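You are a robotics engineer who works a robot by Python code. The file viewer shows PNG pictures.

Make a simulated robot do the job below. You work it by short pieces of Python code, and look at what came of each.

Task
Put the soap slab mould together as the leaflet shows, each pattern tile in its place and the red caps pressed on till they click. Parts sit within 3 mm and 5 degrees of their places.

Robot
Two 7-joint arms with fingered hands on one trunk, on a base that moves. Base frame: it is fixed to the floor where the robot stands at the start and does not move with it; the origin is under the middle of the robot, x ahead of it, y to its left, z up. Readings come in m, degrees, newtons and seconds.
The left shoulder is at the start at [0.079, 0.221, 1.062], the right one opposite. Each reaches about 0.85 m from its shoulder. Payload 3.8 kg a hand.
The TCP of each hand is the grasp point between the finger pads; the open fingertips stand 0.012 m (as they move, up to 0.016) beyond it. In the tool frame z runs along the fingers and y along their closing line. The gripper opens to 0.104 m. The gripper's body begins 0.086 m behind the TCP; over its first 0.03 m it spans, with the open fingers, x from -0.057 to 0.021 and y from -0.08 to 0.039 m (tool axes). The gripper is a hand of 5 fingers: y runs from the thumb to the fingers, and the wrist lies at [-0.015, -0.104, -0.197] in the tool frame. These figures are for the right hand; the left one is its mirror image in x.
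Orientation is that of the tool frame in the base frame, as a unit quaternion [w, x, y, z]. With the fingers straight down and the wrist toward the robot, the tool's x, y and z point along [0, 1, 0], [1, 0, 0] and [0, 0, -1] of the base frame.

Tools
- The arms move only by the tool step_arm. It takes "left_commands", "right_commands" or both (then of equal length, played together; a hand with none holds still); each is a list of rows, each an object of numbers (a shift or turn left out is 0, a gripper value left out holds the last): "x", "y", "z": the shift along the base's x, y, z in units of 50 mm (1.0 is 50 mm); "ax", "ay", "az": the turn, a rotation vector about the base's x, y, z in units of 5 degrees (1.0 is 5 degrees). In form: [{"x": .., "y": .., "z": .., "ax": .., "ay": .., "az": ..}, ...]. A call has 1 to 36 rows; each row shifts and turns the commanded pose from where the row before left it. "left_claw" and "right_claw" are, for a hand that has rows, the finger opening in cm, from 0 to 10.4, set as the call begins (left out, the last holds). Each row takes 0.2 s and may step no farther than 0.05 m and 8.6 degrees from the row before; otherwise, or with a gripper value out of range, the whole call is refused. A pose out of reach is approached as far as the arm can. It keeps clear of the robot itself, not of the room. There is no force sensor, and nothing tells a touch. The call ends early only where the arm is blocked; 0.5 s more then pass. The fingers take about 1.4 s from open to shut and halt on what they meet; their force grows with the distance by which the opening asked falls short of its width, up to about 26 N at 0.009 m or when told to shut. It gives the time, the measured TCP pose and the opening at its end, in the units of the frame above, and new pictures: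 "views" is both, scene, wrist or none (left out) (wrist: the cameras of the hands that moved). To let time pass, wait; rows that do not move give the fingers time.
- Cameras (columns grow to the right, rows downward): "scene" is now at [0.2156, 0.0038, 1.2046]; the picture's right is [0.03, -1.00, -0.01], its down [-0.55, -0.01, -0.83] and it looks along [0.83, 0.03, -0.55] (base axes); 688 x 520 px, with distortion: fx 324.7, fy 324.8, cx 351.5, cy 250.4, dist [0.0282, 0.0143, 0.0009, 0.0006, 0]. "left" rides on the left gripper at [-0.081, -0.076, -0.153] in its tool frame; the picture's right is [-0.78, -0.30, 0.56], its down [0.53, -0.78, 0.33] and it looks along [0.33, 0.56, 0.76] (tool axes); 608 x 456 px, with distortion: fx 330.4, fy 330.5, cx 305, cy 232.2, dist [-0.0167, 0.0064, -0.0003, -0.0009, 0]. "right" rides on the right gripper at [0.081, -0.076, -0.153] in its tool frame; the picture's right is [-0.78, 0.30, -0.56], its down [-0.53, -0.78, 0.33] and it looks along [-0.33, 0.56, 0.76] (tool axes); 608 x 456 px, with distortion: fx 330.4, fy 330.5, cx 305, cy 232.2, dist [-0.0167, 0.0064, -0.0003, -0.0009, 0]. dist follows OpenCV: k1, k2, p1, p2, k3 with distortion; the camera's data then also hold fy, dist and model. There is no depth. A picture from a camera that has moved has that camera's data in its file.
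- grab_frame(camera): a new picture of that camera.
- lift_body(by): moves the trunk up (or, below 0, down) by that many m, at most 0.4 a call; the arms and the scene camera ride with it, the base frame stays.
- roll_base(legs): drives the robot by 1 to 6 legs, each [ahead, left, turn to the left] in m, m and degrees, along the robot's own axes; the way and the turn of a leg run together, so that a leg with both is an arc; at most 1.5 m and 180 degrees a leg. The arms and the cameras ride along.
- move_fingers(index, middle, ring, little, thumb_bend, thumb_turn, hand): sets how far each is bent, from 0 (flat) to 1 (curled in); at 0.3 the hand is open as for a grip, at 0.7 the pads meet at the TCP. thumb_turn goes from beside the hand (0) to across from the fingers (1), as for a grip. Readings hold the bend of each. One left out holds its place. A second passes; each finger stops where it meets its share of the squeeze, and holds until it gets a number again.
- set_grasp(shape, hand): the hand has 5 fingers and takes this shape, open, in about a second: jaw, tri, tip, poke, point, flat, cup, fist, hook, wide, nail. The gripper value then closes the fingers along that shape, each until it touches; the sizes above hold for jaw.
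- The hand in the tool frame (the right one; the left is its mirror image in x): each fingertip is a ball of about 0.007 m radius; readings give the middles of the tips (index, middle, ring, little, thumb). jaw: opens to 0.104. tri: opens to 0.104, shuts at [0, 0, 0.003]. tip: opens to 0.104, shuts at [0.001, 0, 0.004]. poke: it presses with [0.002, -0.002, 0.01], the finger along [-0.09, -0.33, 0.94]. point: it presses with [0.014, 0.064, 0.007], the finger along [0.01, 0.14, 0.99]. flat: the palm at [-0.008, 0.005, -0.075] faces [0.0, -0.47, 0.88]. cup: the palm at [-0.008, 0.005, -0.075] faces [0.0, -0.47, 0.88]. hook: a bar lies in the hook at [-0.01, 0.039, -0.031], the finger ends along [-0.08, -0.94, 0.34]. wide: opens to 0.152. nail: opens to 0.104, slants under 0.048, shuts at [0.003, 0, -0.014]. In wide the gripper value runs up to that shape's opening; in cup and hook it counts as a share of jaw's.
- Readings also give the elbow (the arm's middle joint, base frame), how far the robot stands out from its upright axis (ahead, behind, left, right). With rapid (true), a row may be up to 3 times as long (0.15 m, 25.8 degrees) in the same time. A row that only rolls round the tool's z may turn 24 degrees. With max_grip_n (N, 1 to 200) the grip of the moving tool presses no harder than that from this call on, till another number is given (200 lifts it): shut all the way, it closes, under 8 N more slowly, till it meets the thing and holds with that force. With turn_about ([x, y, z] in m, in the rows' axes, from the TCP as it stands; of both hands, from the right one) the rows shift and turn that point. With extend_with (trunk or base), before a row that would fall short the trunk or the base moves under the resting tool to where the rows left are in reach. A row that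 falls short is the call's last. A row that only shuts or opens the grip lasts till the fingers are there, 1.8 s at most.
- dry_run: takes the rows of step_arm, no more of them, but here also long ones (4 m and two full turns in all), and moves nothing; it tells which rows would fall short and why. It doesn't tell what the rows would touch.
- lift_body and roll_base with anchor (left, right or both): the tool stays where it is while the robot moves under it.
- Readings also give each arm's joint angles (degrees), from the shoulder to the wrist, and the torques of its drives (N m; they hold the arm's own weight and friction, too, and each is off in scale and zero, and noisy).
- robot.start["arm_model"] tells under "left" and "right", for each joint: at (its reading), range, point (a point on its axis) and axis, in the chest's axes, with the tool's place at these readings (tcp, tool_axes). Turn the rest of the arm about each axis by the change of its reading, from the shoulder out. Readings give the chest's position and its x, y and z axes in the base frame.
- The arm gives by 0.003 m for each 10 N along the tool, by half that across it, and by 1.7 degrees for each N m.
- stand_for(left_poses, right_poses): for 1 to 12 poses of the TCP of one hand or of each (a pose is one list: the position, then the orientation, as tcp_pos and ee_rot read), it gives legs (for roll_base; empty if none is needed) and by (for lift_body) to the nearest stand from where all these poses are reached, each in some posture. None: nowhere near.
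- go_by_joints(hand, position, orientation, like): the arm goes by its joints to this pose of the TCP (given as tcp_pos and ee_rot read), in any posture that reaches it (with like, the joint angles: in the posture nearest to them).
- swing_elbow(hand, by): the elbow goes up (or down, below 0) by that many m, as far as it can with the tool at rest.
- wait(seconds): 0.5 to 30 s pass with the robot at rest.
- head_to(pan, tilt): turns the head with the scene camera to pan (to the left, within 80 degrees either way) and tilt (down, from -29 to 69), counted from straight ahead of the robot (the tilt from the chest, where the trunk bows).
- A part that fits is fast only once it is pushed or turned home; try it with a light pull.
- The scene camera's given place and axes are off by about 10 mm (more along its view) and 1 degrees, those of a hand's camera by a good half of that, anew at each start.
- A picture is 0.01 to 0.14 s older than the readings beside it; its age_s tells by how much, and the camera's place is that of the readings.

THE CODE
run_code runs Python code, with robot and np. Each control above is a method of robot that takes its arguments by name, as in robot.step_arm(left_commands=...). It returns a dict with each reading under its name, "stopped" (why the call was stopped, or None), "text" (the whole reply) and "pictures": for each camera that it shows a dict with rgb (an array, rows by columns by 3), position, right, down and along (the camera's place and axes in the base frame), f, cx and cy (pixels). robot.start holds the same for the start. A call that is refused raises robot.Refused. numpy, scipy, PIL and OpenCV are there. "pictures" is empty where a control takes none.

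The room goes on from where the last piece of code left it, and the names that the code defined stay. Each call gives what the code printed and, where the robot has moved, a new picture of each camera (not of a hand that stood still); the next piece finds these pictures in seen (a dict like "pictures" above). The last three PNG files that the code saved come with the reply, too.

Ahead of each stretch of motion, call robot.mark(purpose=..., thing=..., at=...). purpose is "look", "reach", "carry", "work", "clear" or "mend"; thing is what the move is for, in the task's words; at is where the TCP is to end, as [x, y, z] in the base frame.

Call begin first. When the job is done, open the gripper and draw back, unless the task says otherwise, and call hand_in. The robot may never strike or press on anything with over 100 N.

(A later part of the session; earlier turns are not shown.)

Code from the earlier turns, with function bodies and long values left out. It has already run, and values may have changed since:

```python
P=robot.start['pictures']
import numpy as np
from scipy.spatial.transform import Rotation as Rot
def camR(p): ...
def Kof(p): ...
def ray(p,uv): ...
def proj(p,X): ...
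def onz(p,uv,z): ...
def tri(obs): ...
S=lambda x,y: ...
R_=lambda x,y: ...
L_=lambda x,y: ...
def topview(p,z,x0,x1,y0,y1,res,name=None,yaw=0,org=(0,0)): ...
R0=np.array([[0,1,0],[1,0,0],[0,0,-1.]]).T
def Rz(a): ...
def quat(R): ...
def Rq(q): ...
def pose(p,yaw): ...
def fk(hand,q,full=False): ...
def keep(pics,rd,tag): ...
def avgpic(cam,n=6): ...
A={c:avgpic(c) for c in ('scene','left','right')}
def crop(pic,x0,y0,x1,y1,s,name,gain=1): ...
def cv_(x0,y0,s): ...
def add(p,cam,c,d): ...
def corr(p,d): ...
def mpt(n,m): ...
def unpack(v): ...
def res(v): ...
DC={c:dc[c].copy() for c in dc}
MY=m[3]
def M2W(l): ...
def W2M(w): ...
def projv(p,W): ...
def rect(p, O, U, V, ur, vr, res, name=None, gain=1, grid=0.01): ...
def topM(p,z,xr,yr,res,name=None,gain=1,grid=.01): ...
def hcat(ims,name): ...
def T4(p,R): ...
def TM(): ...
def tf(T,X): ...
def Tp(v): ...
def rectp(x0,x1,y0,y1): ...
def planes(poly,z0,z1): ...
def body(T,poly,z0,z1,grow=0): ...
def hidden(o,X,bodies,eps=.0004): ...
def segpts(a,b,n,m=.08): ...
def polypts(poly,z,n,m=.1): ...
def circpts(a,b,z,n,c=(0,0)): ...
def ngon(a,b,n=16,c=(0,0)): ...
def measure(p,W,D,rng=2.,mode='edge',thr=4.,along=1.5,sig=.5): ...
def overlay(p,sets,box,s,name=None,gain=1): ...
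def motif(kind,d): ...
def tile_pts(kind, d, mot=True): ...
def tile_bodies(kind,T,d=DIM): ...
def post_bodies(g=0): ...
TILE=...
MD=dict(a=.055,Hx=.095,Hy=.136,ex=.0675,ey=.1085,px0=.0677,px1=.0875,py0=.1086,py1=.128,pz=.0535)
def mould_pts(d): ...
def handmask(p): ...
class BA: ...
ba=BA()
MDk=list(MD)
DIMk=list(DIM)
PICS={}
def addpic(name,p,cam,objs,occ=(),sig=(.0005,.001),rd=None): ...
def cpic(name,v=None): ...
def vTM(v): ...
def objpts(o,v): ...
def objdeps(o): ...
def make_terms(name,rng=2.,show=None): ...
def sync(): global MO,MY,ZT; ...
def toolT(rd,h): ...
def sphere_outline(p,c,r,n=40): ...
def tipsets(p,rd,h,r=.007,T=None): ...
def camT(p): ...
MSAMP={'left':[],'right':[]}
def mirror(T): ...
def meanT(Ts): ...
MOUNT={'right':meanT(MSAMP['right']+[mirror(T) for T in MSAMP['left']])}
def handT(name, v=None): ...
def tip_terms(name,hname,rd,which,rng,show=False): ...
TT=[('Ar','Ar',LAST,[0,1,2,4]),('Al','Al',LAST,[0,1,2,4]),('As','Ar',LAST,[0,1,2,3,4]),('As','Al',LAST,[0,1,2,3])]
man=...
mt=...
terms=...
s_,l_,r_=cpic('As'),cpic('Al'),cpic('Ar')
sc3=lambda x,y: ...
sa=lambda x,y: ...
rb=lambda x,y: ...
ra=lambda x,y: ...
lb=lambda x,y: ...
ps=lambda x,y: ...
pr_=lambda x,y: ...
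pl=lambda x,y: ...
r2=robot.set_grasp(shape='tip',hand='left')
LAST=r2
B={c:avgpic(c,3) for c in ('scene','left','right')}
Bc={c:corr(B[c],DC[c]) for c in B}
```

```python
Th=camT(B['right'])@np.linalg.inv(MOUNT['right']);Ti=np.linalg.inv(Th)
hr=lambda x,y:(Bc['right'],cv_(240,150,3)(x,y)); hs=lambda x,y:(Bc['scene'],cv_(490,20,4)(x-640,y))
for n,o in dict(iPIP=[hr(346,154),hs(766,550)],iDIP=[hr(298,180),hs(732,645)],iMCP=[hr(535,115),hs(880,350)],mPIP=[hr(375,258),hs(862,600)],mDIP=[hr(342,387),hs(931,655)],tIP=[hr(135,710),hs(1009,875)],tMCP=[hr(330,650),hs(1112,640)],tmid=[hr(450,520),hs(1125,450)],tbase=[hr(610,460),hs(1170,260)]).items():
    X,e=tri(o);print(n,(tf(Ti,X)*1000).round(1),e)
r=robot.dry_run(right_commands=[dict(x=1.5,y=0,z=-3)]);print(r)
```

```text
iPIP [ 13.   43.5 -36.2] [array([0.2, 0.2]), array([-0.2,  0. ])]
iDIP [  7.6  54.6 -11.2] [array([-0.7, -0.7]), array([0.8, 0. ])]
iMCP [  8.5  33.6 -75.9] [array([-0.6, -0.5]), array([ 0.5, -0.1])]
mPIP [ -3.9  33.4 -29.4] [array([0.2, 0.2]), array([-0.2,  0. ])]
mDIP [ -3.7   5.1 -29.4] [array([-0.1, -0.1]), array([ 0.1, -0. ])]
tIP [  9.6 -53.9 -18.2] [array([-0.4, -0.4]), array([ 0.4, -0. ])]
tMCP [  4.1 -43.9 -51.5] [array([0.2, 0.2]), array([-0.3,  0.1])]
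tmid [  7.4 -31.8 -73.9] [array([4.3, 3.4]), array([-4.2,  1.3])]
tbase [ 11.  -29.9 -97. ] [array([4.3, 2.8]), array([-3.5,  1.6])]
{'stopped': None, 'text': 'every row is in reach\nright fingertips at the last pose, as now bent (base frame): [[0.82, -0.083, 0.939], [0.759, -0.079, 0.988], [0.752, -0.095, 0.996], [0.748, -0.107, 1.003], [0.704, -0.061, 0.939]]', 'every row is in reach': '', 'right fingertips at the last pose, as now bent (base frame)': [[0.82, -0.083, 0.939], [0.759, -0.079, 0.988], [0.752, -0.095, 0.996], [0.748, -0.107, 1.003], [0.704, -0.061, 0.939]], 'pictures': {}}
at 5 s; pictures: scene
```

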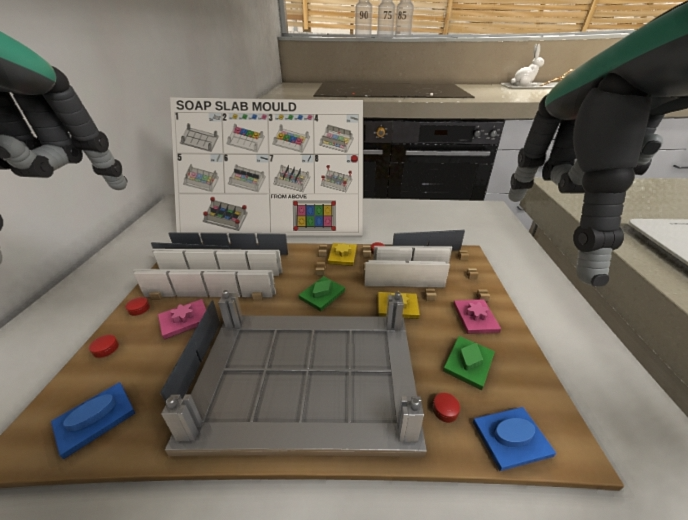

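```python
def chain(ps,rs,n=3):
    o=[]
    for i in range(len(ps)-1):
        for t in np.linspace(0,1,n,endpoint=False): o.append([*(np.array(ps[i])*(1-t)+np.array(ps[i+1])*t),rs[i]*(1-t)+rs[i+1]*t])
    return o+[[*ps[-1],rs[-1]]]
def hand_spheres(h,w,shape='tip'):
    f=w/.104;ty=w/2+.007;tz=.004+.018*f*(1-f)
    def fing(x,x0,dz=0): return chain([(x,ty,tz+dz),(x+.0005,ty+.009*(1-f)-.003*f,tz+dz-.013),(x+(x0-x)/2,.031+.0125*f,-.033+dz),(x0,.033,-.076)],[.007,.009,.01,.012])
    S_=chain([(0,-ty,tz-.001),(0,-(ty+.008*(1-f)-.005*f),tz-.02),(0,-.028-.016*f,-.048),(0,-.028-.008*f,-.075),(0,-.03,-.097)],[.0075,.011,.013,.02,.02])
    S_+=fing(0 if shape=='tip' else .006,.007)
    S_+=chain([(-.0085,-.003,-.046),(-.011,.005,-.029),(-.012,.033,-.029),(-.013,.036,-.074)],[.007,.009,.01,.012]) if shape=='tip' else fing(-.011,-.012)
    S_+=chain([(-.025,-.007,-.054),(-.027,.004,-.035),(-.029,.031,-.033),(-.031,.033,-.076)],[.007,.009,.01,.012]) if shape!='jaw' else fing(-.028,-.03,-.004)
    S_+=chain([(-.037,-.008,-.06),(-.041,.003,-.046),(-.045,.022,-.047),(-.048,.026,-.08)],[.007,.008,.009,.011]) if shape!='jaw' else fing(-.043,-.047,-.016)
    for x in(.003,-.018,-.04): S_+=chain([(x,.022,-.09),(x*.6-.006,-.06,-.16)],[.02,.028],4)
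    S_+=[[.081,-.076,-.153,.028],[-.015,-.104,-.197,.05]]
    S_=np.array(S_)
    if h=='left': S_[:,0]*=-1
    return S_
def segbox(a,b,t0,t1,z0,z1):
    a=np.array(a)/1000;b=np.array(b)/1000;d=b-a;L=np.linalg.norm(d);yaw=np.degrees(np.arctan2(d[1],d[0]))
    return (T4([*(a+b)/2,(z0+z1)/2000],Rz(yaw))@T4([0,(t0+t1)/2000,0],np.eye(3)),np.array([L/2,abs(t1-t0)/2000,(z1-z0)/2000]))
def abox(x0,x1,y0,y1,z0,z1): return (T4(np.array([x0+x1,y0+y1,z0+z1])/2000,np.eye(3)),np.abs([x1-x0,y1-y0,z1-z0])/2000)
ENV={}
for sx in(1,-1):
    for sy in(1,-1):
        nm='FN'[sx<0]+'LR'[sy<0]; ENV['post'+nm]=abox(sx*67.3,sx*87.3,sy*108.3,sy*128.3,0,53.5); ENV['pin'+nm]=abox(sx*75.5,sx*83.5,sy*116.3,sy*124.3,53,63)
ENV.update(LW1=abox(153,163.5,75.5,301.6,-14,36),LW2=abox(212,222.3,75.5,301.6,-14,36),DL=abox(281,284,75,302,-14,35),D2=segbox((235,171),(248,318),-1.5,1.5,-14,35),SW1=segbox((182,-223),(186,-79),-11,0,-14,36),SW2=segbox((239.5,-240),(241,-97),0,10.5,-14,36),D3=segbox((306,-284),(291.7,-138),-1.5,1.5,-14,35),D1=segbox((-54.7,150.1),(90.8,147.8),-1.5,1.5,-14,35.5),leaf=abox(345,420,-30,400,-24,280))
for i,(x,y) in enumerate([(282,4),(222,4),(282,-85),(222,-85),(153,-190),(153,-280),(213,-280),(273,-280),(273,-190),(213,-190)]): ENV['rack%d'%i]=abox(x-11,x+11,y-8,y+8,-14,0)
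def clear(h,Tm,w,shape='tip',skip=(),env=None,extra=None):
    S_=hand_spheres(h,w,shape) if extra is None else extra; X=tf(Tm,S_[:,:3]); best=(9,None)
    for k,(T,hs) in (env or ENV).items():
        if k in skip: continue
        l=np.abs((X-T[:3,3])@T[:3,:3])-hs; d=(np.linalg.norm(np.maximum(l,0),axis=1)+np.minimum(l.max(1),0)-S_[:,3]).min()
        if d<best[0]: best=(d,k)
    return round(best[0]*1000,1),best[1]
def Rh(psi,roll=0,pitch=0): # tool in mould frame; roll about the closing line, pitch about tool x
    return Rz(psi)@R0@Rot.from_euler('yx',[roll,pitch],degrees=True).as_matrix()
GAM=dict(B=[90],G=[57.9,122.1],Y=[22.5,67.5,112.5,157.5],P=[0,60,120]);WID=dict(B=.024,G=.0254,Y=.030,P=.026)
POCK={k:(sx*.0345,y) for k,(sx,y) in dict(fP=(1,.0825),fB=(1,.0275),fG=(1,-.0275),fY=(1,-.0825),nY=(-1,.0825),nG=(-1,.0275),nB=(-1,-.0275),nP=(-1,-.0825)).items()}
def wrap(a,h):
    lo=-60 if h=='right' else -120
    return (a-lo)%180+lo
for t,pk in [('Y2','fY'),('Y1','fY'),('G2','fG'),('G1','fG'),('B1','fB'),('P1','fP'),('Y1','nY'),('Y2','nY'),('G1','nG'),('B2','nB'),('P2','nP')]:
    print(t,pk)
    for h in('right','left'):
        for g in GAM[t[0]]:
            a=wrap(TILE[t][3]+g,h);b=wrap(g,h);w=WID[t[0]]+.014
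            print('   ',h,'pick',round(a),clear(h,T4([*TILE[t][:2],.009],Rh(a)),w),'place',round(b),clear(h,T4([*POCK[pk],.019],Rh(b)),w))
```

```text
Y2 fY
    right pick 110 (np.float64(13.8), 'rack4') place 22 (np.float64(-4.4), 'pinFR')
    right pick -25 (np.float64(1.8), 'postFR') place 68 (np.float64(9.3), 'postFR')
    right pick 20 (np.float64(3.4), 'SW1') place 112 (np.float64(7.6), 'postFR')
    right pick 65 (np.float64(3.7), 'SW1') place -22 (np.float64(-2.8), 'postFR')
    left pick -70 (np.float64(4.4), 'SW1') place 22 (np.float64(26.5), 'postFR')
    left pick -25 (np.float64(1.8), 'postFR') place -112 (np.float64(-1.0), 'pinFR')
    left pick 20 (np.float64(7.3), 'SW1') place -68 (np.float64(-1.7), 'postFR')
    left pick -115 (np.float64(16.2), 'SW1') place -22 (np.float64(-1.3), 'postFR')
Y1 fY
    right pick 17 (np.float64(16.0), 'leaf') place 22 (np.float64(-4.4), 'pinFR')
    right pick 62 (np.float64(0.2), 'leaf') place 68 (np.float64(9.3), 'postFR')
    right pick 107 (np.float64(-1.9), 'rack0') place 112 (np.float64(7.6), 'postFR')
    right pick -28 (np.float64(17.8), 'rack0') place -22 (np.float64(-2.8), 'postFR')
    left pick 17 (np.float64(19.1), 'leaf') place 22 (np.float64(26.5), 'postFR')
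    left pick -118 (np.float64(-47.4), 'leaf') place -112 (np.float64(-1.0), 'pinFR')
    left pick -73 (np.float64(-2.2), 'rack0') place -68 (np.float64(-1.7), 'postFR')
    left pick -28 (np.float64(6.6), 'leaf') place -22 (np.float64(-1.3), 'postFR')
G2 fG
    right pick 26 (np.float64(61.5), 'postFR') place 58 (np.float64(53.2), 'postFR')
    right pick 90 (np.float64(49.4), 'postFR') place -58 (np.float64(42.1), 'postFR')
    left pick 26 (np.float64(46.1), 'postFR') place 58 (np.float64(60.8), 'postFR')
    left pick -90 (np.float64(57.3), 'postFR') place -58 (np.float64(41.5), 'postFR')
G1 fG
    right pick 21 (np.float64(16.4), 'rack1') place 58 (np.float64(53.2), 'postFR')
    right pick 85 (np.float64(34.9), 'LW1') place -58 (np.float64(42.1), 'postFR')
    left pick 21 (np.float64(16.2), 'rack1') place 58 (np.float64(60.8), 'postFR')
    left pick -95 (np.float64(31.1), 'SW1') place -58 (np.float64(41.5), 'postFR')
B1 fB
    right pick 46 (np.float64(55.0), 'D1') place 90 (np.float64(39.9), 'postFL')
    left pick 46 (np.float64(55.0), 'D1') place -90 (np.float64(45.8), 'postFL')
P1 fP
    right pick -57 (np.float64(5.8), 'D1') place 0 (np.float64(12.3), 'postFL')
    right pick 3 (np.float64(8.9), 'LW1') place 60 (np.float64(-3.3), 'postFL')
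    right pick 63 (np.float64(4.8), 'LW1') place -60 (np.float64(26.8), 'D1')
    left pick -57 (np.float64(3.7), 'LW1') place 0 (np.float64(-8.2), 'postFL')
    left pick 3 (np.float64(8.6), 'LW1') place -120 (np.float64(4.1), 'postFL')
    left pick -117 (np.float64(11.9), 'D1') place -60 (np.float64(6.0), 'postFL')
Y1 nY
    right pick 17 (np.float64(16.0), 'leaf') place 22 (np.float64(26.4), 'postNL')
    right pick 62 (np.float64(0.2), 'leaf') place 68 (np.float64(23.2), 'D1')
    right pick 107 (np.float64(-1.9), 'rack0') place 112 (np.float64(5.7), 'postNL')
    right pick -28 (np.float64(17.8), 'rack0') place -22 (np.float64(0.8), 'postNL')
    left pick 17 (np.float64(19.1), 'leaf') place 22 (np.float64(15.0), 'postNL')
    left pick -118 (np.float64(-47.4), 'leaf') place -112 (np.float64(24.5), 'D1')
    left pick -73 (np.float64(-2.2), 'rack0') place -68 (np.float64(7.6), 'postNL')
    left pick -28 (np.float64(6.6), 'leaf') place -22 (np.float64(0.8), 'postNL')
Y2 nY
    right pick 110 (np.float64(13.8), 'rack4') place 22 (np.float64(26.4), 'postNL')
    right pick -25 (np.float64(1.8), 'postFR') place 68 (np.float64(23.2), 'D1')
    right pick 20 (np.float64(3.4), 'SW1') place 112 (np.float64(5.7), 'postNL')
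    right pick 65 (np.float64(3.7), 'SW1') place -22 (np.float64(0.8), 'postNL')
    left pick -70 (np.float64(4.4), 'SW1') place 22 (np.float64(15.0), 'postNL')
    left pick -25 (np.float64(1.8), 'postFR') place -112 (np.float64(24.5), 'D1')
    left pick 20 (np.float64(7.3), 'SW1') place -68 (np.float64(7.6), 'postNL')
    left pick -115 (np.float64(16.2), 'SW1') place -22 (np.float64(0.8), 'postNL')
G1 nG
    right pick 21 (np.float64(16.4), 'rack1') place 58 (np.float64(58.5), 'postNL')
    right pick 85 (np.float64(34.9), 'LW1') place -58 (np.float64(42.6), 'postNL')
    left pick 21 (np.float64(16.2), 'rack1') place 58 (np.float64(31.7), 'postNL')
    left pick -95 (np.float64(31.1), 'SW1') place -58 (np.float64(42.6), 'postNL')
B2 nB
    right pick 14 (np.float64(87.4), 'postNR') place 90 (np.float64(45.8), 'postNR')
    left pick 14 (np.float64(49.6), 'postNR') place -90 (np.float64(43.9), 'postNR')
P2 nP
    right pick 4 (np.float64(13.1), 'rack5') place 0 (np.float64(13.5), 'postNR')
    right pick 64 (np.float64(26.1), 'SW1') place 60 (np.float64(4.1), 'postNR')
    right pick -56 (np.float64(8.4), 'rack5') place -60 (np.float64(2.0), 'pinNR')
    left pick 4 (np.float64(12.8), 'rack5') place 0 (np.float64(13.5), 'postNR')
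    left pick -116 (np.float64(28.5), 'rack4') place -120 (np.float64(1.9), 'postNR')
    left pick -56 (np.float64(8.7), 'rack5') place -60 (np.float64(37.3), 'postNR')
at 5 s; pictures: none, as the robot has not moved
```

```python
CMD={h:camT(B[h])@np.linalg.inv(MOUNT[h]) for h in('left','right')}
for h in CMD: CMD[h][:3,:3]=Rz(-10.7)@R0; print(CMD[h][:3,3])
def row(Ta,Tb):
    d=(Tb[:3,3]-Ta[:3,3])/.05; rv=Rot.from_matrix(Tb[:3,:3]@Ta[:3,:3].T).as_rotvec(degrees=True)/5
    return dict(zip(('x','y','z','ax','ay','az'),[round(float(v),5) for v in (*d,*rv)]))
def HT(x,y,z,psi,roll=0,pitch=0): return TM()@T4([x,y,z],Rh(psi,roll,pitch))
def dry(h,Ts,T0=None):
    cur=CMD[h];rows=[]
    for T in Ts: rows.append(row(cur,T));cur=T
    t=robot.dry_run(**{h+'_commands':rows})['text']; return ' | '.join(l for l in t.split('\n') if 'fingertips' not in l)
for nm,o in dict(TL=[(s_,cv_(165,92,7)(37,40)),(l_,(124,67))],BR=[(s_,cv_(165,92,7)(1382,1003)),(r_,cv_(100,0,6)(787,452)),(l_,(421,42))],TR=[(s_,cv_(165,92,7)(1386,57)),(cpic('Ps'),cv_(225,70,7)(1071,93))]).items(): X,e=tri(o);print(nm,W2M(X),e)
for h,a in [('right',(.28,-.037,.009,17)),('left',(.28,-.037,.009,17)),('right',(.28,-.037,.009,-28)),('left',(.283,.188,.02,0)),('right',(.298,-.21,.02,5)),('right',(.292,-.109,.0,15)),('right',(.217,.152,.02,0)),('right',(.133,-.133,.009,110)),('left',(.099,.205,.009,-117)),('right',(0,.115,.04,90)),('left',(0,.055,.04,-90))]:
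    print(h,a,dry(h,[HT(a[0],a[1],.1,a[3]),HT(*a)]))
for t,pk,h,a,b in [('Y2','fY','right',110,22.5),('Y1','fY','right',17,22.5),('P1','fP','left',-117,-60),('P1','fP','left',-57,0),('P1','fP','left',3,60),('Y1','nY','left',17,22.5),('P2','nP','right',4,0)]:
    w=WID[t[0]]+.012
    print(t,pk,h,[(ro,float(clear(h,T4([*TILE[t][:2],.009],Rh(a,ro)),w)[0]),float(clear(h,T4([*POCK[pk],.019],Rh(b,ro)),w)[0])) for ro in(-25,-15,0,15,25)])
```

```text
[0.7371 0.2846 1.1025]
[ 0.6894 -0.0715  1.0916]
TL [0.499  0.3362 0.2389] [array([-0.,  0.]), array([-0. , -0.1])]
BR [ 0.3783 -0.0781 -0.0252] [array([-0.3,  0.1]), array([0.1, 0.3]), array([ 0. , -0.5])]
TR [ 0.526  -0.0759  0.2373] [array([ 0.1, -0.2]), array([-0.1,  0.2])]
right (0.28, -0.037, 0.009, 17) right hand would fall short: row 1 (row 1: the arm is stretched; short by 0.003 m and 0.0 degrees; another posture of the arm reaches the last pose; with extend_with the robot looks for a place from which the rows are in reach)
left (0.28, -0.037, 0.009, 17) every row is in reach
right (0.28, -0.037, 0.009, -28) right hand would fall short: row 1, 2 (row 1: the arm is stretched; short by 0.031 m and 2.0 degrees; the last pose is in reach with the trunk moved by -0.1 m; with extend_with the robot looks for a place from which the rows are in reach)
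left (0.283, 0.188, 0.02, 0) every row is in reach
right (0.298, -0.21, 0.02, 5) every row is in reach
right (0.292, -0.109, 0.0, 15) every row is in reach
right (0.217, 0.152, 0.02, 0) right hand would fall short: row 1, 2 (row 1: joint 2 at its end (1 is at the shoulder); short by 0.06 m and 0.0 degrees; no clear posture reaches the last pose from here; it does with the base 0.071 m ahead and 0.071 to the left; with extend_with the robot looks for a place from which the rows are in reach)
right (0.133, -0.133, 0.009, 110) every row is in reach
left (0.099, 0.205, 0.009, -117) every row is in reach
right (0, 0.115, 0.04, 90) every row is in reach
left (0, 0.055, 0.04, -90) every row is in reach
Y2 fY right [(-25, -1.6, 16.6), (-15, 7.6, 8.9), (0, 14.7, -4.4), (15, 0.2, -9.7), (25, -8.2, -14.8)]
Y1 fY right [(-25, 21.2, 16.6), (-15, 19.1, 8.9), (0, 16.0, -4.4), (15, 18.7, -9.7), (25, 17.9, -14.8)]
P1 fP left [(-25, -4.7, -11.1), (-15, 3.3, -5.4), (0, 11.9, 6.0), (15, 15.3, 18.0), (25, 17.7, 25.3)]
P1 fP left [(-25, -11.8, -10.5), (-15, -4.1, -8.2), (0, 3.7, -8.2), (15, 13.8, -1.8), (25, 10.6, 5.6)]
P1 fP left [(-25, 9.0, 8.1), (-15, 9.1, 9.2), (0, 8.8, 2.0), (15, 7.8, -5.2), (25, 7.1, -6.4)]
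Y1 nY left [(-25, 17.1, -1.8), (-15, 21.9, 5.5), (0, 19.3, 15.0), (15, 16.6, 22.8), (25, 16.9, 26.6)]
P2 nP right [(-25, 10.0, 16.3), (-15, 11.2, 17.4), (0, 13.2, 13.5), (15, 13.9, 4.2), (25, 13.8, -2.4)]
at 5 s; pictures: scene
```

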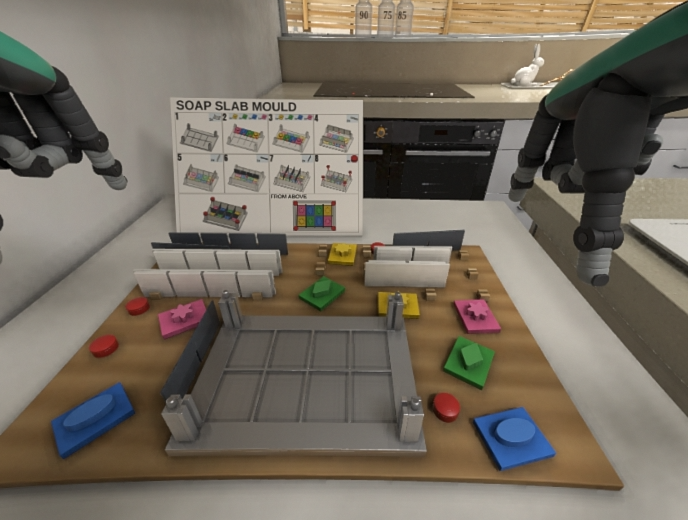

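```python
from scipy.spatial.transform import Slerp
ENV['leaf']=(T4([.44,.13,.106],Rot.from_euler('y',27,degrees=True).as_matrix()),np.array([.006,.21,.15]))
def dense(T0,Ts,rad=.03,vl=.04,va=7.5):
    W=[T0]+list(Ts); rots=Rot.from_matrix([T[:3,:3] for T in W]); pos=np.array([T[:3,3] for T in W])
    cost=np.maximum(np.maximum(np.linalg.norm(np.diff(pos,axis=0),axis=1)/vl,np.degrees((rots[1:]*rots[:-1].inv()).magnitude())/va),1e-3)
    kn=np.r_[0,np.cumsum(cost)]; s=np.linspace(0,kn[-1],600)
    X=np.c_[[np.interp(s,kn,pos[:,i]) for i in range(3)]].T; Q=Slerp(kn,rots)(np.clip(s,0,kn[-1])).as_quat()
    for i in range(1,len(Q)):
        if Q[i]@Q[i-1]<0: Q[i]*=-1
    Y=np.c_[X,Q]
    if len(W)>2 and rad>0:
        k=int(min(290,max(1,rad/vl/kn[-1]*600/2))); pad=np.r_[2*Y[0]-Y[k:0:-1],Y,2*Y[-1]-Y[-2:-k-2:-1]]
        ker=np.ones(2*k+1)/(2*k+1); Y=np.c_[[np.convolve(pad[:,i],ker,'valid') for i in range(7)]].T
    return Y,kn[-1]
def sample(Y,n,ease=True):
    u=np.arange(1,n+1)/n
    if ease and n>2:
        g=np.linspace(0,1,400); a=min(.35,1.5/n); b=min(.45,2.5/n); v=np.minimum(1,np.minimum(.25+g/a,.12+(1-g)/b)); c=np.r_[0,np.cumsum((v[1:]+v[:-1]))];u=np.interp(u,g,c/c[-1])
    Z=np.c_[[np.interp(u*(len(Y)-1),np.arange(len(Y)),Y[:,i]) for i in range(7)]].T
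    return [T4(z[:3],Rot.from_quat(z[3:]).as_matrix()) for z in Z]
def plan(n=None,rad=.03,vl=.04,va=7.5,ease=True,**hands):
    D={h:dense(CMD[h],Ts,rad,vl,va) for h,Ts in hands.items()}
    L=max(d[1] for d in D.values()); n=n or int(np.ceil(L+(1.6 if ease and L>.5 else 0)))
    return {h:sample(d[0],n,ease) for h,d in D.items()}
def tile_spheres(G):  # G: tile pose in the tool frame
    q=np.array([[x,y,-.004] for x in np.linspace(-.028,.028,6) for y in np.linspace(-.021,.021,5)]); return np.c_[tf(G,q),np.full(len(q),.0055)]
HELD={'left':None,'right':None};SHAPE={'left':'tip','right':'tip'};OPEN={'left':.104,'right':.104}
def check(pl,skip=(),w=None):
    Mi=np.linalg.inv(TM())
    for h,Ts in pl.items():
        Ts=[CMD[h]]+Ts; ex=hand_spheres(h,(w or {}).get(h,OPEN[h]),SHAPE[h])
        if HELD[h] is not None: ex=np.r_[ex,HELD[h]]
        cs=[]
        for i in range(1,len(Ts)):
            for f in(.33,.66,1):
                T=Ts[i].copy();T[:3,3]=Ts[i-1][:3,3]*(1-f)+Ts[i][:3,3]*f; c=clear(h,Mi@T,0,skip=skip,extra=ex); cs.append((float(c[0]),c[1],i))
        print(h,len(Ts)-1,'rows; least clearance',min(cs),dry(h,Ts[1:]))
    n=len(list(pl.values())[0]);dm=9
    for i in range(n):
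        Sx={}
        for h in CMD:
            s=hand_spheres(h,OPEN[h],SHAPE[h]); s=s if HELD[h] is None else np.r_[s,HELD[h]]; Sx[h]=np.c_[tf(pl[h][i] if h in pl else CMD[h],s[:,:3]),s[:,3]]
        dm=min(dm,(np.linalg.norm(Sx['left'][:,None,:3]-Sx['right'][None,:,:3],axis=2)-Sx['left'][:,None,3]-Sx['right'][None,:,3]).min())
    print('hands apart',round(dm,3))
def run(pl,claw=None,quiet=False,**kw):
    global LAST
    a={}
    for h,Ts in pl.items():
        cur=CMD[h];rows=[]
        for T in Ts: rows.append(row(cur,T));cur=T
        a[h+'_commands']=rows
    for h,c in (claw or {}).items(): a[h+'_claw']=c
    r=robot.step_arm(**a,**kw); LAST=r
    for h,c in (claw or {}).items(): OPEN[h]=c/100
    for h,Ts in pl.items():
        CMD[h]=Ts[-1].copy()
        if not quiet: status(h)
    if r['stopped']: print('STOPPED',r['stopped']); print(r['text'])
    return r
def status(h):
    r=LAST;T=toolT(r,h);Mi=np.linalg.inv(TM())
    print(h,'t',r['time'],'M',(W2M(T[:3,3])*1000).round(1),'err',((T[:3,3]-CMD[h][:3,3])@Rz(MY)*1000).round(1),(Rot.from_matrix(T[:3,:3]@CMD[h][:3,:3].T).as_rotvec(degrees=True)@Rz(MY)).round(2),'open',r[h+'_opening'],'elbow',(W2M(r[h+'_elbow'])*1000).round(),'q',r[h+'_joint angles'],'chest z',r['chest position'][2])
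def mark(purpose,thing,T): robot.mark(purpose=purpose,thing=thing,at=[round(float(v),4) for v in T[:3,3]])
x,y,_,ph=TILE['G2']; psi=ph+57.9
Tpre=HT(x,y,.04,psi)
pl=plan(right=[Tpre]);check(pl)
mark('reach','green pattern tile',HT(x,y,.009,psi)); r=run(pl,{'right':4.0}); print(r['right_fingertips'])
```

```text
right 7 rows; least clearance (55.9, 'postFR', 7) every row is in reach
hands apart 0.149
right t 7.1 M [  24.3 -220.4   38.5] err [-0.5 -1.8 -1.5] [-0.05  0.15 -0.28] open 0.0367 elbow [-259. -534.  166.] q [82.4, 63.1, -62.2, 124.8, 67.1, -70.8, 33.2] chest z 1.0697
[[-0.0004, 0.0258, 0.0038], [-0.009, -0.0031, -0.0468], [-0.0255, -0.0059, -0.0564], [-0.0361, -0.0082, -0.0618], [0.0002, -0.0278, 0.0026]]
at 7 s; pictures: scene, right
```

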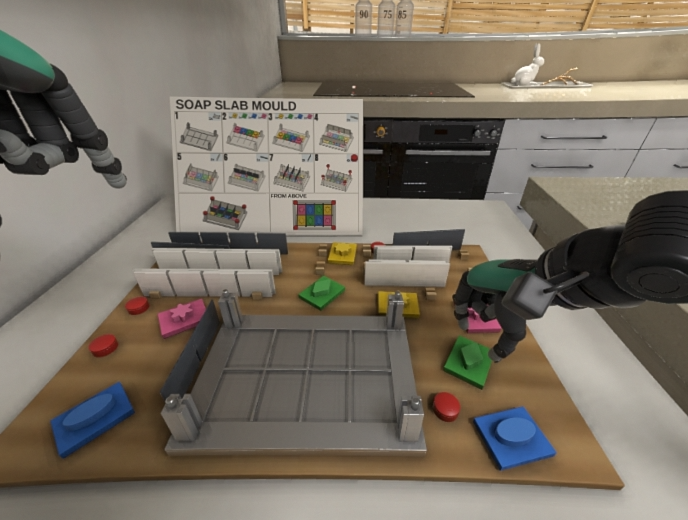

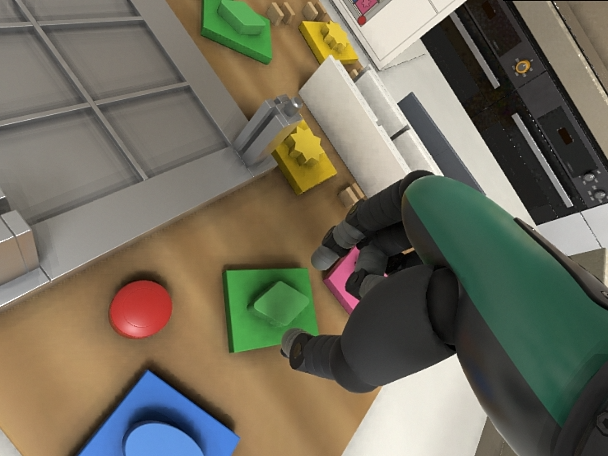

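```python
def sph_hidden(o,X,S_,g=.003):
    D=X-o;L=np.linalg.norm(D,axis=1);D=D/L[:,None];C=S_[:,:3]-o;t=np.clip(D@C.T,0,L[:,None]);d2=(C*C).sum(1)[None]-2*t*(D@C.T)+t*t
    return (d2<((S_[:,3]+g)**2)[None]).any(1)
def envbodies(env,g=.001): return [body(TM()@T,rectp(-hs[0],hs[0],-hs[1],hs[1]),-hs[2],hs[2],g) for k,(T,hs) in env.items() if not k.startswith(('post','pin','leaf'))]
def robot_spheres(rd,cam):
    o=[]
    for h in('left','right'):
        T=toolT(rd,h);s=hand_spheres(h,max(0,rd[h+'_opening']),SHAPE[h]); wr=tf(T,s[-1,:3])
        if h==cam: s=s[:-2]
        o.append(np.c_[tf(T,s[:,:3]),s[:,3]])
        if h!=cam: o.append(np.array(chain([wr,rd[h+'_elbow']],[.05,.06],8)))
    return np.concatenate(o)
PLACED=[]  # keys of placed tiles: ba.v[key]=[x,y,z,yaw]
def objpts(o,v):
    if o=='rib': return vTM(v),mould_pts(dict(zip(MDk,v['md'])))[0]
    if o=='rim': return vTM(v),mould_pts(dict(zip(MDk,v['md'])))[1]
    if o in OBJ: return OBJ[o]['T'](v),OBJ[o]['pts'](v)
    a=v[o]; a=[a[0],a[1],v['zt'][0],a[2]] if len(a)==3 else a
    return vTM(v)@Tp(a),tile_pts(o[0],dict(zip(DIMk,v['dim'])))
OBJ={}
def objdeps(o): return ['mould','md'] if o in('rib','rim') else OBJ[o]['deps'] if o in OBJ else ['mould','dim','zt',o]
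def objbodies(o): return [] if o in('rib','rim') else OBJ[o]['bodies'](OBJ[o]['T'](ba.v)) if o in OBJ else tile_bodies(o[0],objpts(o,ba.v)[0])
def make_terms(name,rng=2.,show=None,only=None):
    e=PICS[name];p=cpic(name);bod=post_bodies()+list(e['occ'])+[body(TM(),rectp(-.095,.095,-.136,.136),-.014,-.0002 if not e.get('deep') else -.004)]
    own={o:objbodies(o) for o in e['objs']}
    for o in own: bod=bod+own[o]
    T_=[];sets=[]
    for o in (only or e['objs']):
        if o not in e['objs']: continue
        T,q=objpts(o,ba.v);W=tf(T,q[:,:3]);D=q[:,3:]@T[:3,:3].T
        uv,n,ok,st,_=measure(p,W,D,rng,'ridge' if o=='rib' else 'edge',thr=1 if o=='rib' else 3,sig=(.5 if o!='rib' else max(.8,.0012*330/np.linalg.norm(W.mean(0)-p['position']))))
        hid=hidden(p['position'],W,bod); ok&=~hid
        if o in('rib','rim'):
            near=[b+np.array([0,0,0,.004]) for k in own for b in own[k]]+[b+np.array([0,0,0,.002]) for b in e['occ']]
            if near: ok&=~hidden(p['position'],W,near)
        if e.get('sph') is not None: ok&=~sph_hidden(p['position'],W,e['sph'])
        if o not in('rib','rim'): # drop edges that nearly coincide with a parallel one in the picture
            u=projv(p,W); d=np.c_[n[:,1],-n[:,0]]; df=u[None]-u[:,None]
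            sep=np.abs((df*n[:,None]).sum(2)); alo=np.abs((df*d[:,None]).sum(2)); par=np.abs(D@D.T)>.99
            dW=W[None]-W[:,None]; offl=np.linalg.norm(dW-(dW*D[:,None]).sum(2)[...,None]*D[:,None],axis=2)>.001
            ok&=~((sep<2.2)&(alo<8)&par&offl&~hid[None]).any(1)
        def fn(v,o=o,ok=ok,uv=uv[ok],n=n[ok]):
            T,q=objpts(o,v); return ((projv(cpic(name,v),tf(T,q[ok,:3]))-uv)*n).sum(1)/.4
        if ok.any(): T_.append((fn,objdeps(o)+[e['cam'],'e'+name],True))
        sets+=[(projv(p,W[ok]),'white'),(uv[ok],'red')]
    return (T_,sets) if show else T_
ONB=list(TILE)   # tiles still on the board
NP=[0]
def snap(cam,extra=(),n=2,sig=None,solve=True,rngs=(4,2.5,1.5),verbose=True):
    NP[0]+=1;name=cam[0]+str(NP[0]);p=avgpic(cam,n)
    addpic(name,p,cam,['rib','rim']+ONB+PLACED+list(extra),envbodies(ENV),sig=sig or ((.0007,.002) if cam!='scene' else (.001,.003)),rd=LAST);PICS[name]['sph']=robot_spheres(LAST,cam)
    if cam in MSAMP: MSAMP[cam].append(np.linalg.inv(toolT(LAST,cam))@camT(p))
    if solve:
        for rng in rngs: t=make_terms(name,rng,only=[o for o in PICS[name]['objs'] if o not in extra]); ba.solve(t,['e'+name])
        r=np.concatenate([f[0](ba.v) for f in t])*.4
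        if verbose: print(name,'n',len(r),'med',np.median(np.abs(r)).round(2),'e',(ba.v['e'+name]*1000).round(1))
    return name
def show(name,box=None,s=2.2,fn='a.png',gain=1.,extra=[]):
    p=cpic(name);H,W=p['rgb'].shape[:2]; return overlay(p,make_terms(name,1.5,True)[1]+extra,box or (0,0,W,H),s,fn,gain)
def dT(Ta,Tb): return ((Ta[:3,3]-Tb[:3,3])@Rz(MY)*1000).round(1),(Rot.from_matrix(Ta[:3,:3]@Tb[:3,:3].T).as_rotvec(degrees=True)@Rz(MY)).round(2)
n1=snap('right');n2=snap('scene');show(n1,extra=tipsets(cpic(n1),LAST,'right',T=handT(n1)))
print('hand - cmd',dT(handT(n1),CMD['right']),'reading - hand',dT(toolT(LAST,'right'),handT(n1)),'nominal cam - hand',dT(camT(PICS[n1]['p'])@np.linalg.inv(MOUNT['right']),handT(n1)))
```

```text
r1 n 444 med 0.2 e [-0.4 -0.2  0.6  1.2 -1.8  0.8]
s2 n 843 med 0.11 e [-0.1 -0.2 -0.1 -0.5  0.1 -0.2]
hand - cmd (array([-0.4, -0.5, -1.5]), array([ 0.12,  0.06, -0.22])) reading - hand (array([-0. , -1.2,  0. ]), array([-0.16,  0.09, -0.06])) nominal cam - hand (array([-0.2, -0.7,  0.8]), array([-0.12, -0.04, -0.04]))
at 7 s; pictures: a.png
```

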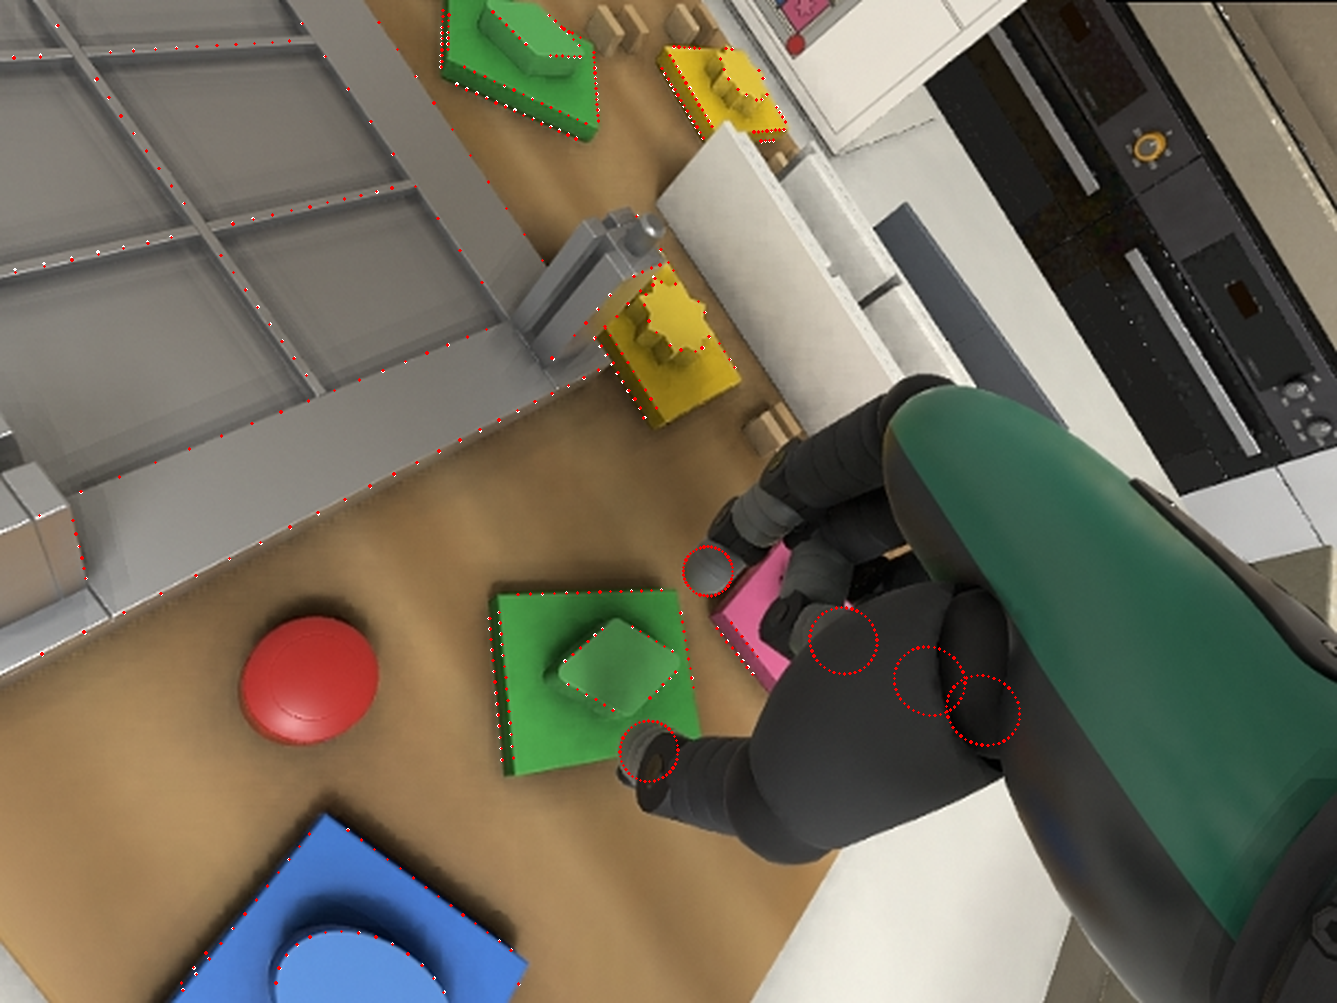

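```python
MD['rz']=0.;MDk=list(MD); ba.v['md']=np.array(list(MD.values())); ba.pr['md']=(ba.v['md'].copy(),np.array(.002))
_mp=mould_pts
def mould_pts(d):
    a,b=_mp(d); a=a.copy(); a[:,2]=d['rz']; return a,b
def fullba(names=None,its=2,keys=None):
    for i in range(its):
        terms=sum([make_terms(k,1.5) for k in (names or PICS)],[])+sum([tip_terms(*a,1.5) for a in TT],[]); ba.solve(terms,keys); sync()
    for k in ('mould','md','dim','zt','scene','left','right'): print(k,ba.v[k])
    for k in (names or PICS): r=np.concatenate([t[0](ba.v) for t in make_terms(k,1.5)])*.4; print(k,len(r),np.median(np.abs(r)).round(2),(ba.v['e'+k]*1000).round(1))
fullba()
print('hand - cmd',dT(handT(n1),CMD['right']),'reading - hand',dT(toolT(LAST,'right'),handT(n1)))
show(n1,(0,0,340,260),4.5); crop(PICS[n1]['p'],190,230,370,390,7,'b.png',1.3)
```

```text
mould [ 0.7615  0.126   0.8491 -9.4017]
md [0.055  0.0955 0.1362 0.0674 0.1083 0.0673 0.087  0.1083 0.1281 0.0533 0.0001]
dim [0.0646 0.0507 0.0081 0.0108 0.0217 0.012  0.0237 0.0151 0.0179 0.0131 0.0165 0.009 ]
zt [-0.006]
scene [-0.0046 -0.0076 -0.0071 -0.0106  0.0119 -0.0123]
left [-0.0036 -0.0007  0.0065 -0.0006  0.0077 -0.0063]
right [-0.0034 -0.0013 -0.0042 -0.0042  0.0021 -0.003 ]
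As 919 0.1 [-0.1 -0.  -0.1 -0.2  0.1 -0.1]
Al 554 0.14 [-0.  -1.1 -0.1  0.2  0.3 -0.1]
Ar 573 0.09 [ 0.1  0.2  0.1 -1.4 -0.  -0.6]
Ps 754 0.16 [ 0.1  0.   0.1  0.1 -0.1  0.1]
Pl 611 0.15 [-0.3  1.  -0.1 -0.2 -0.7 -0.2]
Pr 524 0.09 [-0.  -0.   0.1  1.  -0.2 -0.2]
r1 445 0.15 [-0.3 -0.2  0.3  1.  -1.6  0.5]
s2 844 0.1 [-0.1 -0.2 -0.  -0.6  0.2 -0.2]
hand - cmd (array([-0.6, -0.6, -1.3]), array([ 0.09,  0.07, -0.22])) reading - hand (array([ 0.1, -1.2, -0.2]), array([-0.14,  0.09, -0.06]))
at 7 s; pictures: a.png, b.png
```

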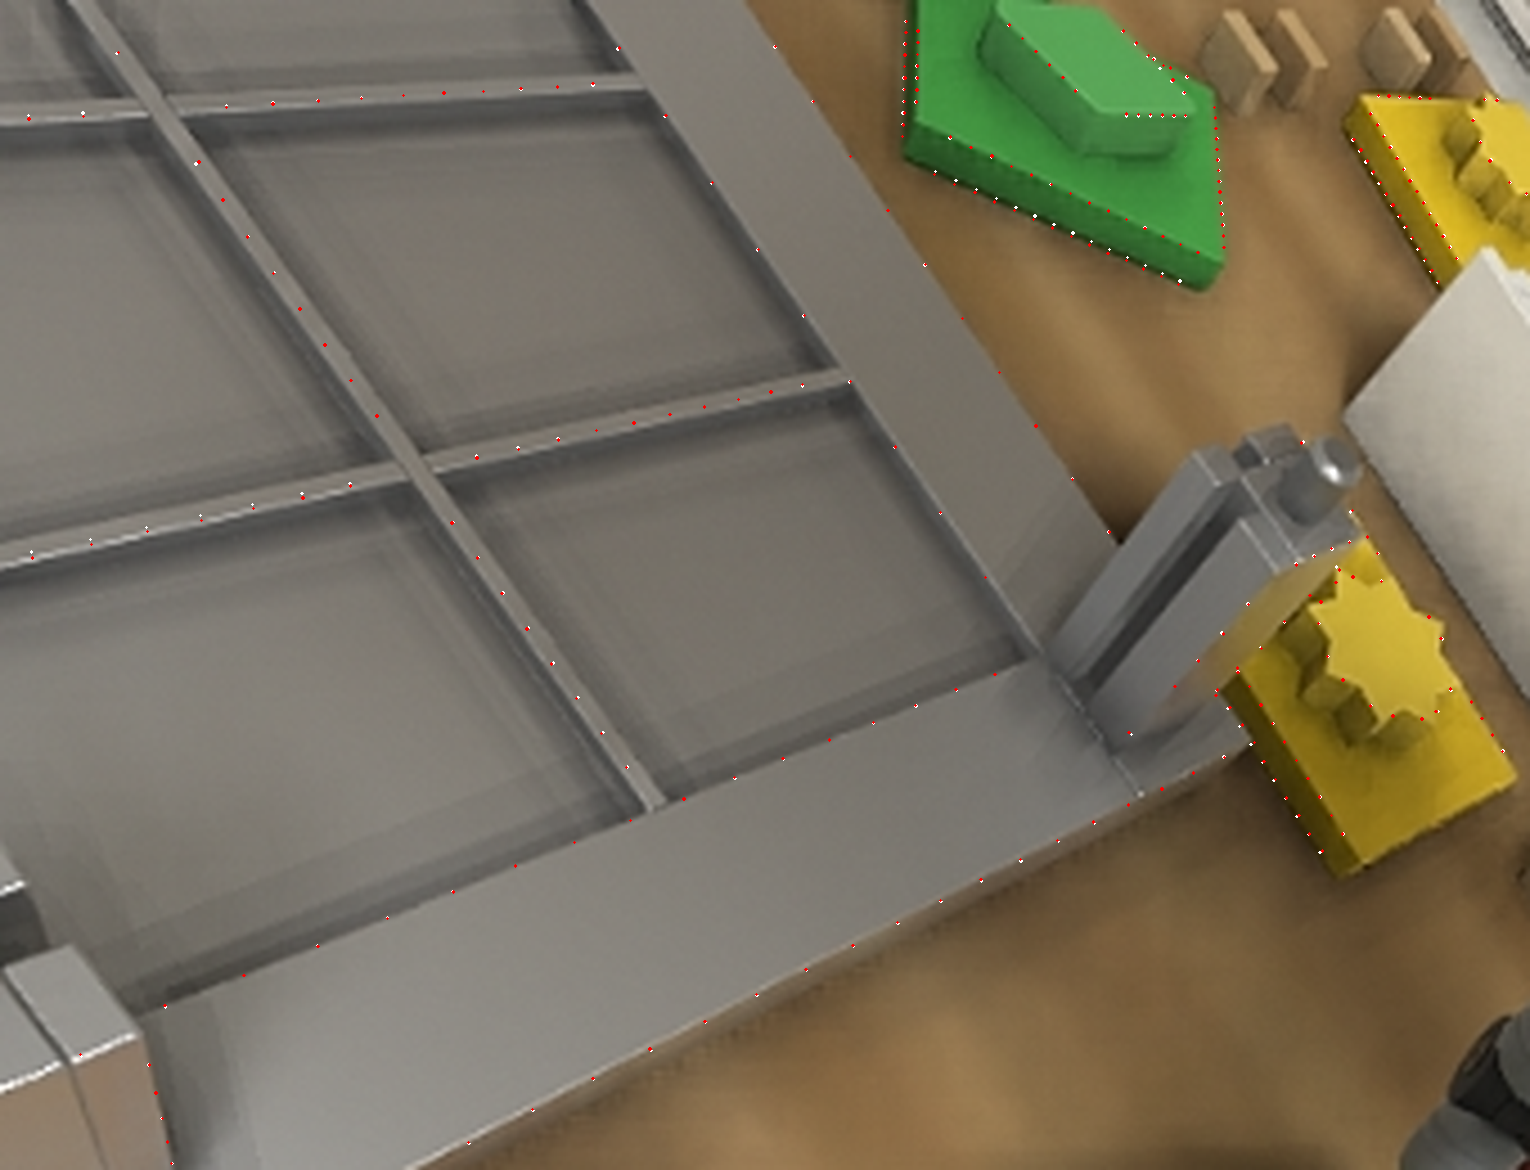

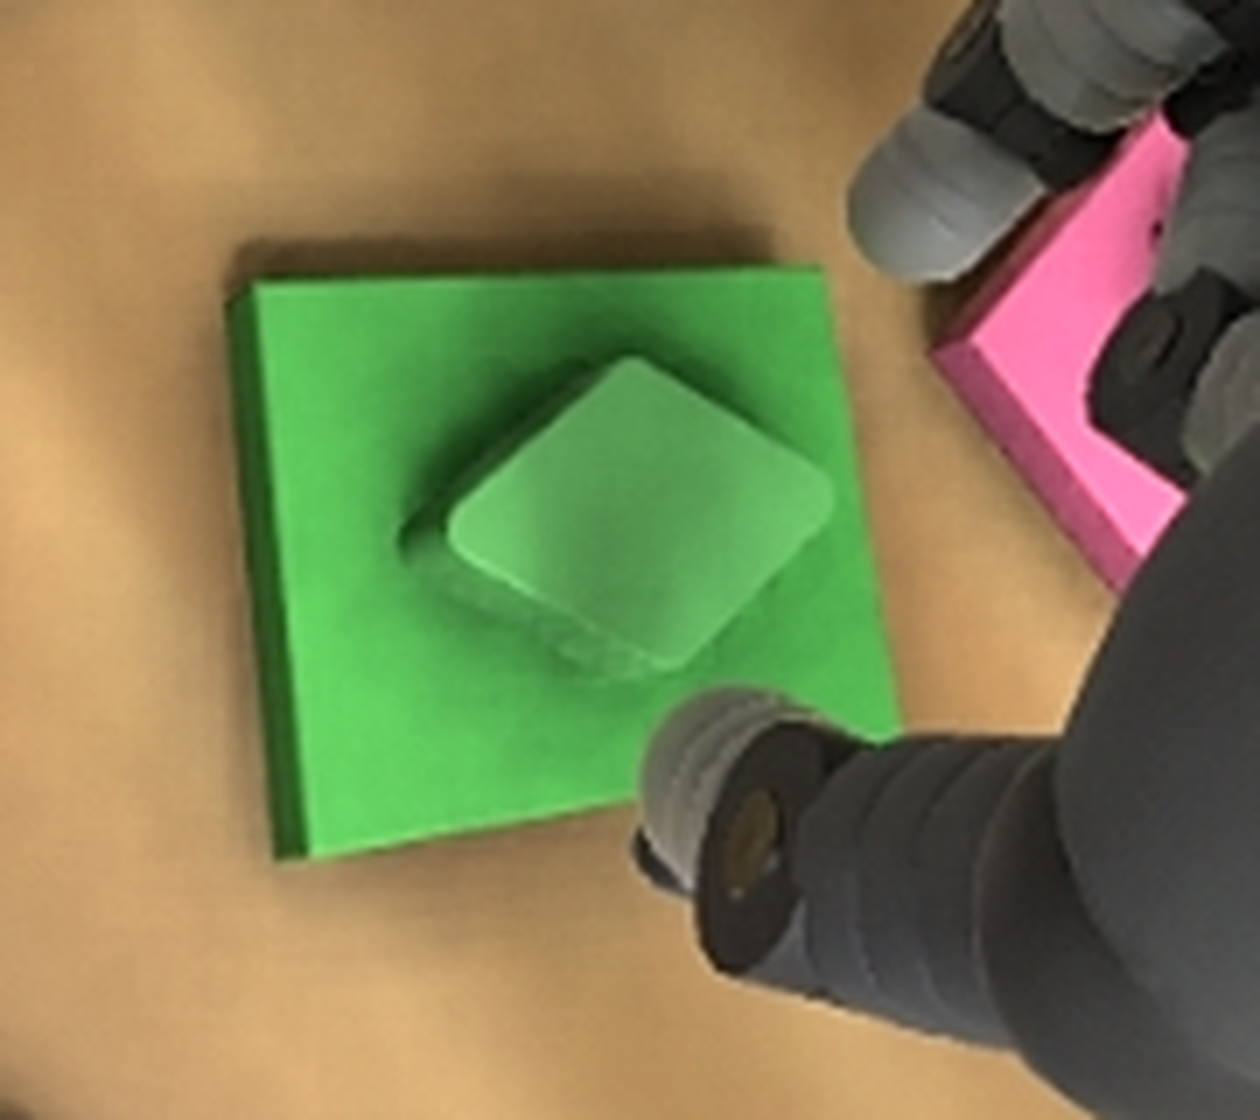

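```python
OFF={h:(np.zeros(3),np.eye(3)) for h in CMD}
def setoff(h,name):
    T=handT(name);OFF[h]=(T[:3,3]-CMD[h][:3,3],T[:3,:3]@CMD[h][:3,:3].T); print('hand-cmd',*dT(T,CMD[h]))
def aim(h,T): return T4(T[:3,3]-OFF[h][0],OFF[h][1].T@T[:3,:3])
def grip(h,claw,n=None,rows=1):
    kw={} if n is None else dict(max_grip_n=n)
    r=run({h:[CMD[h].copy() for i in range(rows)]},{h:claw},**kw); t=np.array(r[h+'_fingertips']); print('tips',t[0],t[1],t[2],t[4],r[h+'_bend']); 
    OPEN[h]=max(r[h+'_opening'],0); return r
setoff('right',n1)
x,y,_,ph=TILE['G2'];psi=ph+57.7
pl=plan(right=[aim('right',HT(x,y,.005,psi))],vl=.015);run(pl)
n1=snap('right');print(dT(handT(n1),HT(x,y,.005,psi)),LAST['right_fingertips'])
```

```text
hand-cmd [-0.6 -0.6 -1.3] [ 0.09  0.07 -0.22]
right t 8.3 M [  23.1 -220.2    3.9] err [-2.3 -2.1 -2.4] [ 0.14  0.17 -0.19] open 0.0396 elbow [-264. -536.  156.] q [78.6, 63.4, -64.1, 124.9, 62.6, -67.1, 33.9] chest z 1.0697
r3 n 325 med 0.17 e [ 0.2  0.6  0.1  0.1 -1.1  1.2]
(array([-0.1,  0.1,  0.5]), array([ 0.21, -0.01,  0.03])) [[0.0003, 0.0277, 0.004], [-0.009, -0.0031, -0.0468], [-0.0255, -0.0059, -0.0564], [-0.0361, -0.0082, -0.0618], [0.0002, -0.0278, 0.0026]]
at 8 s; pictures: scene, right
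```

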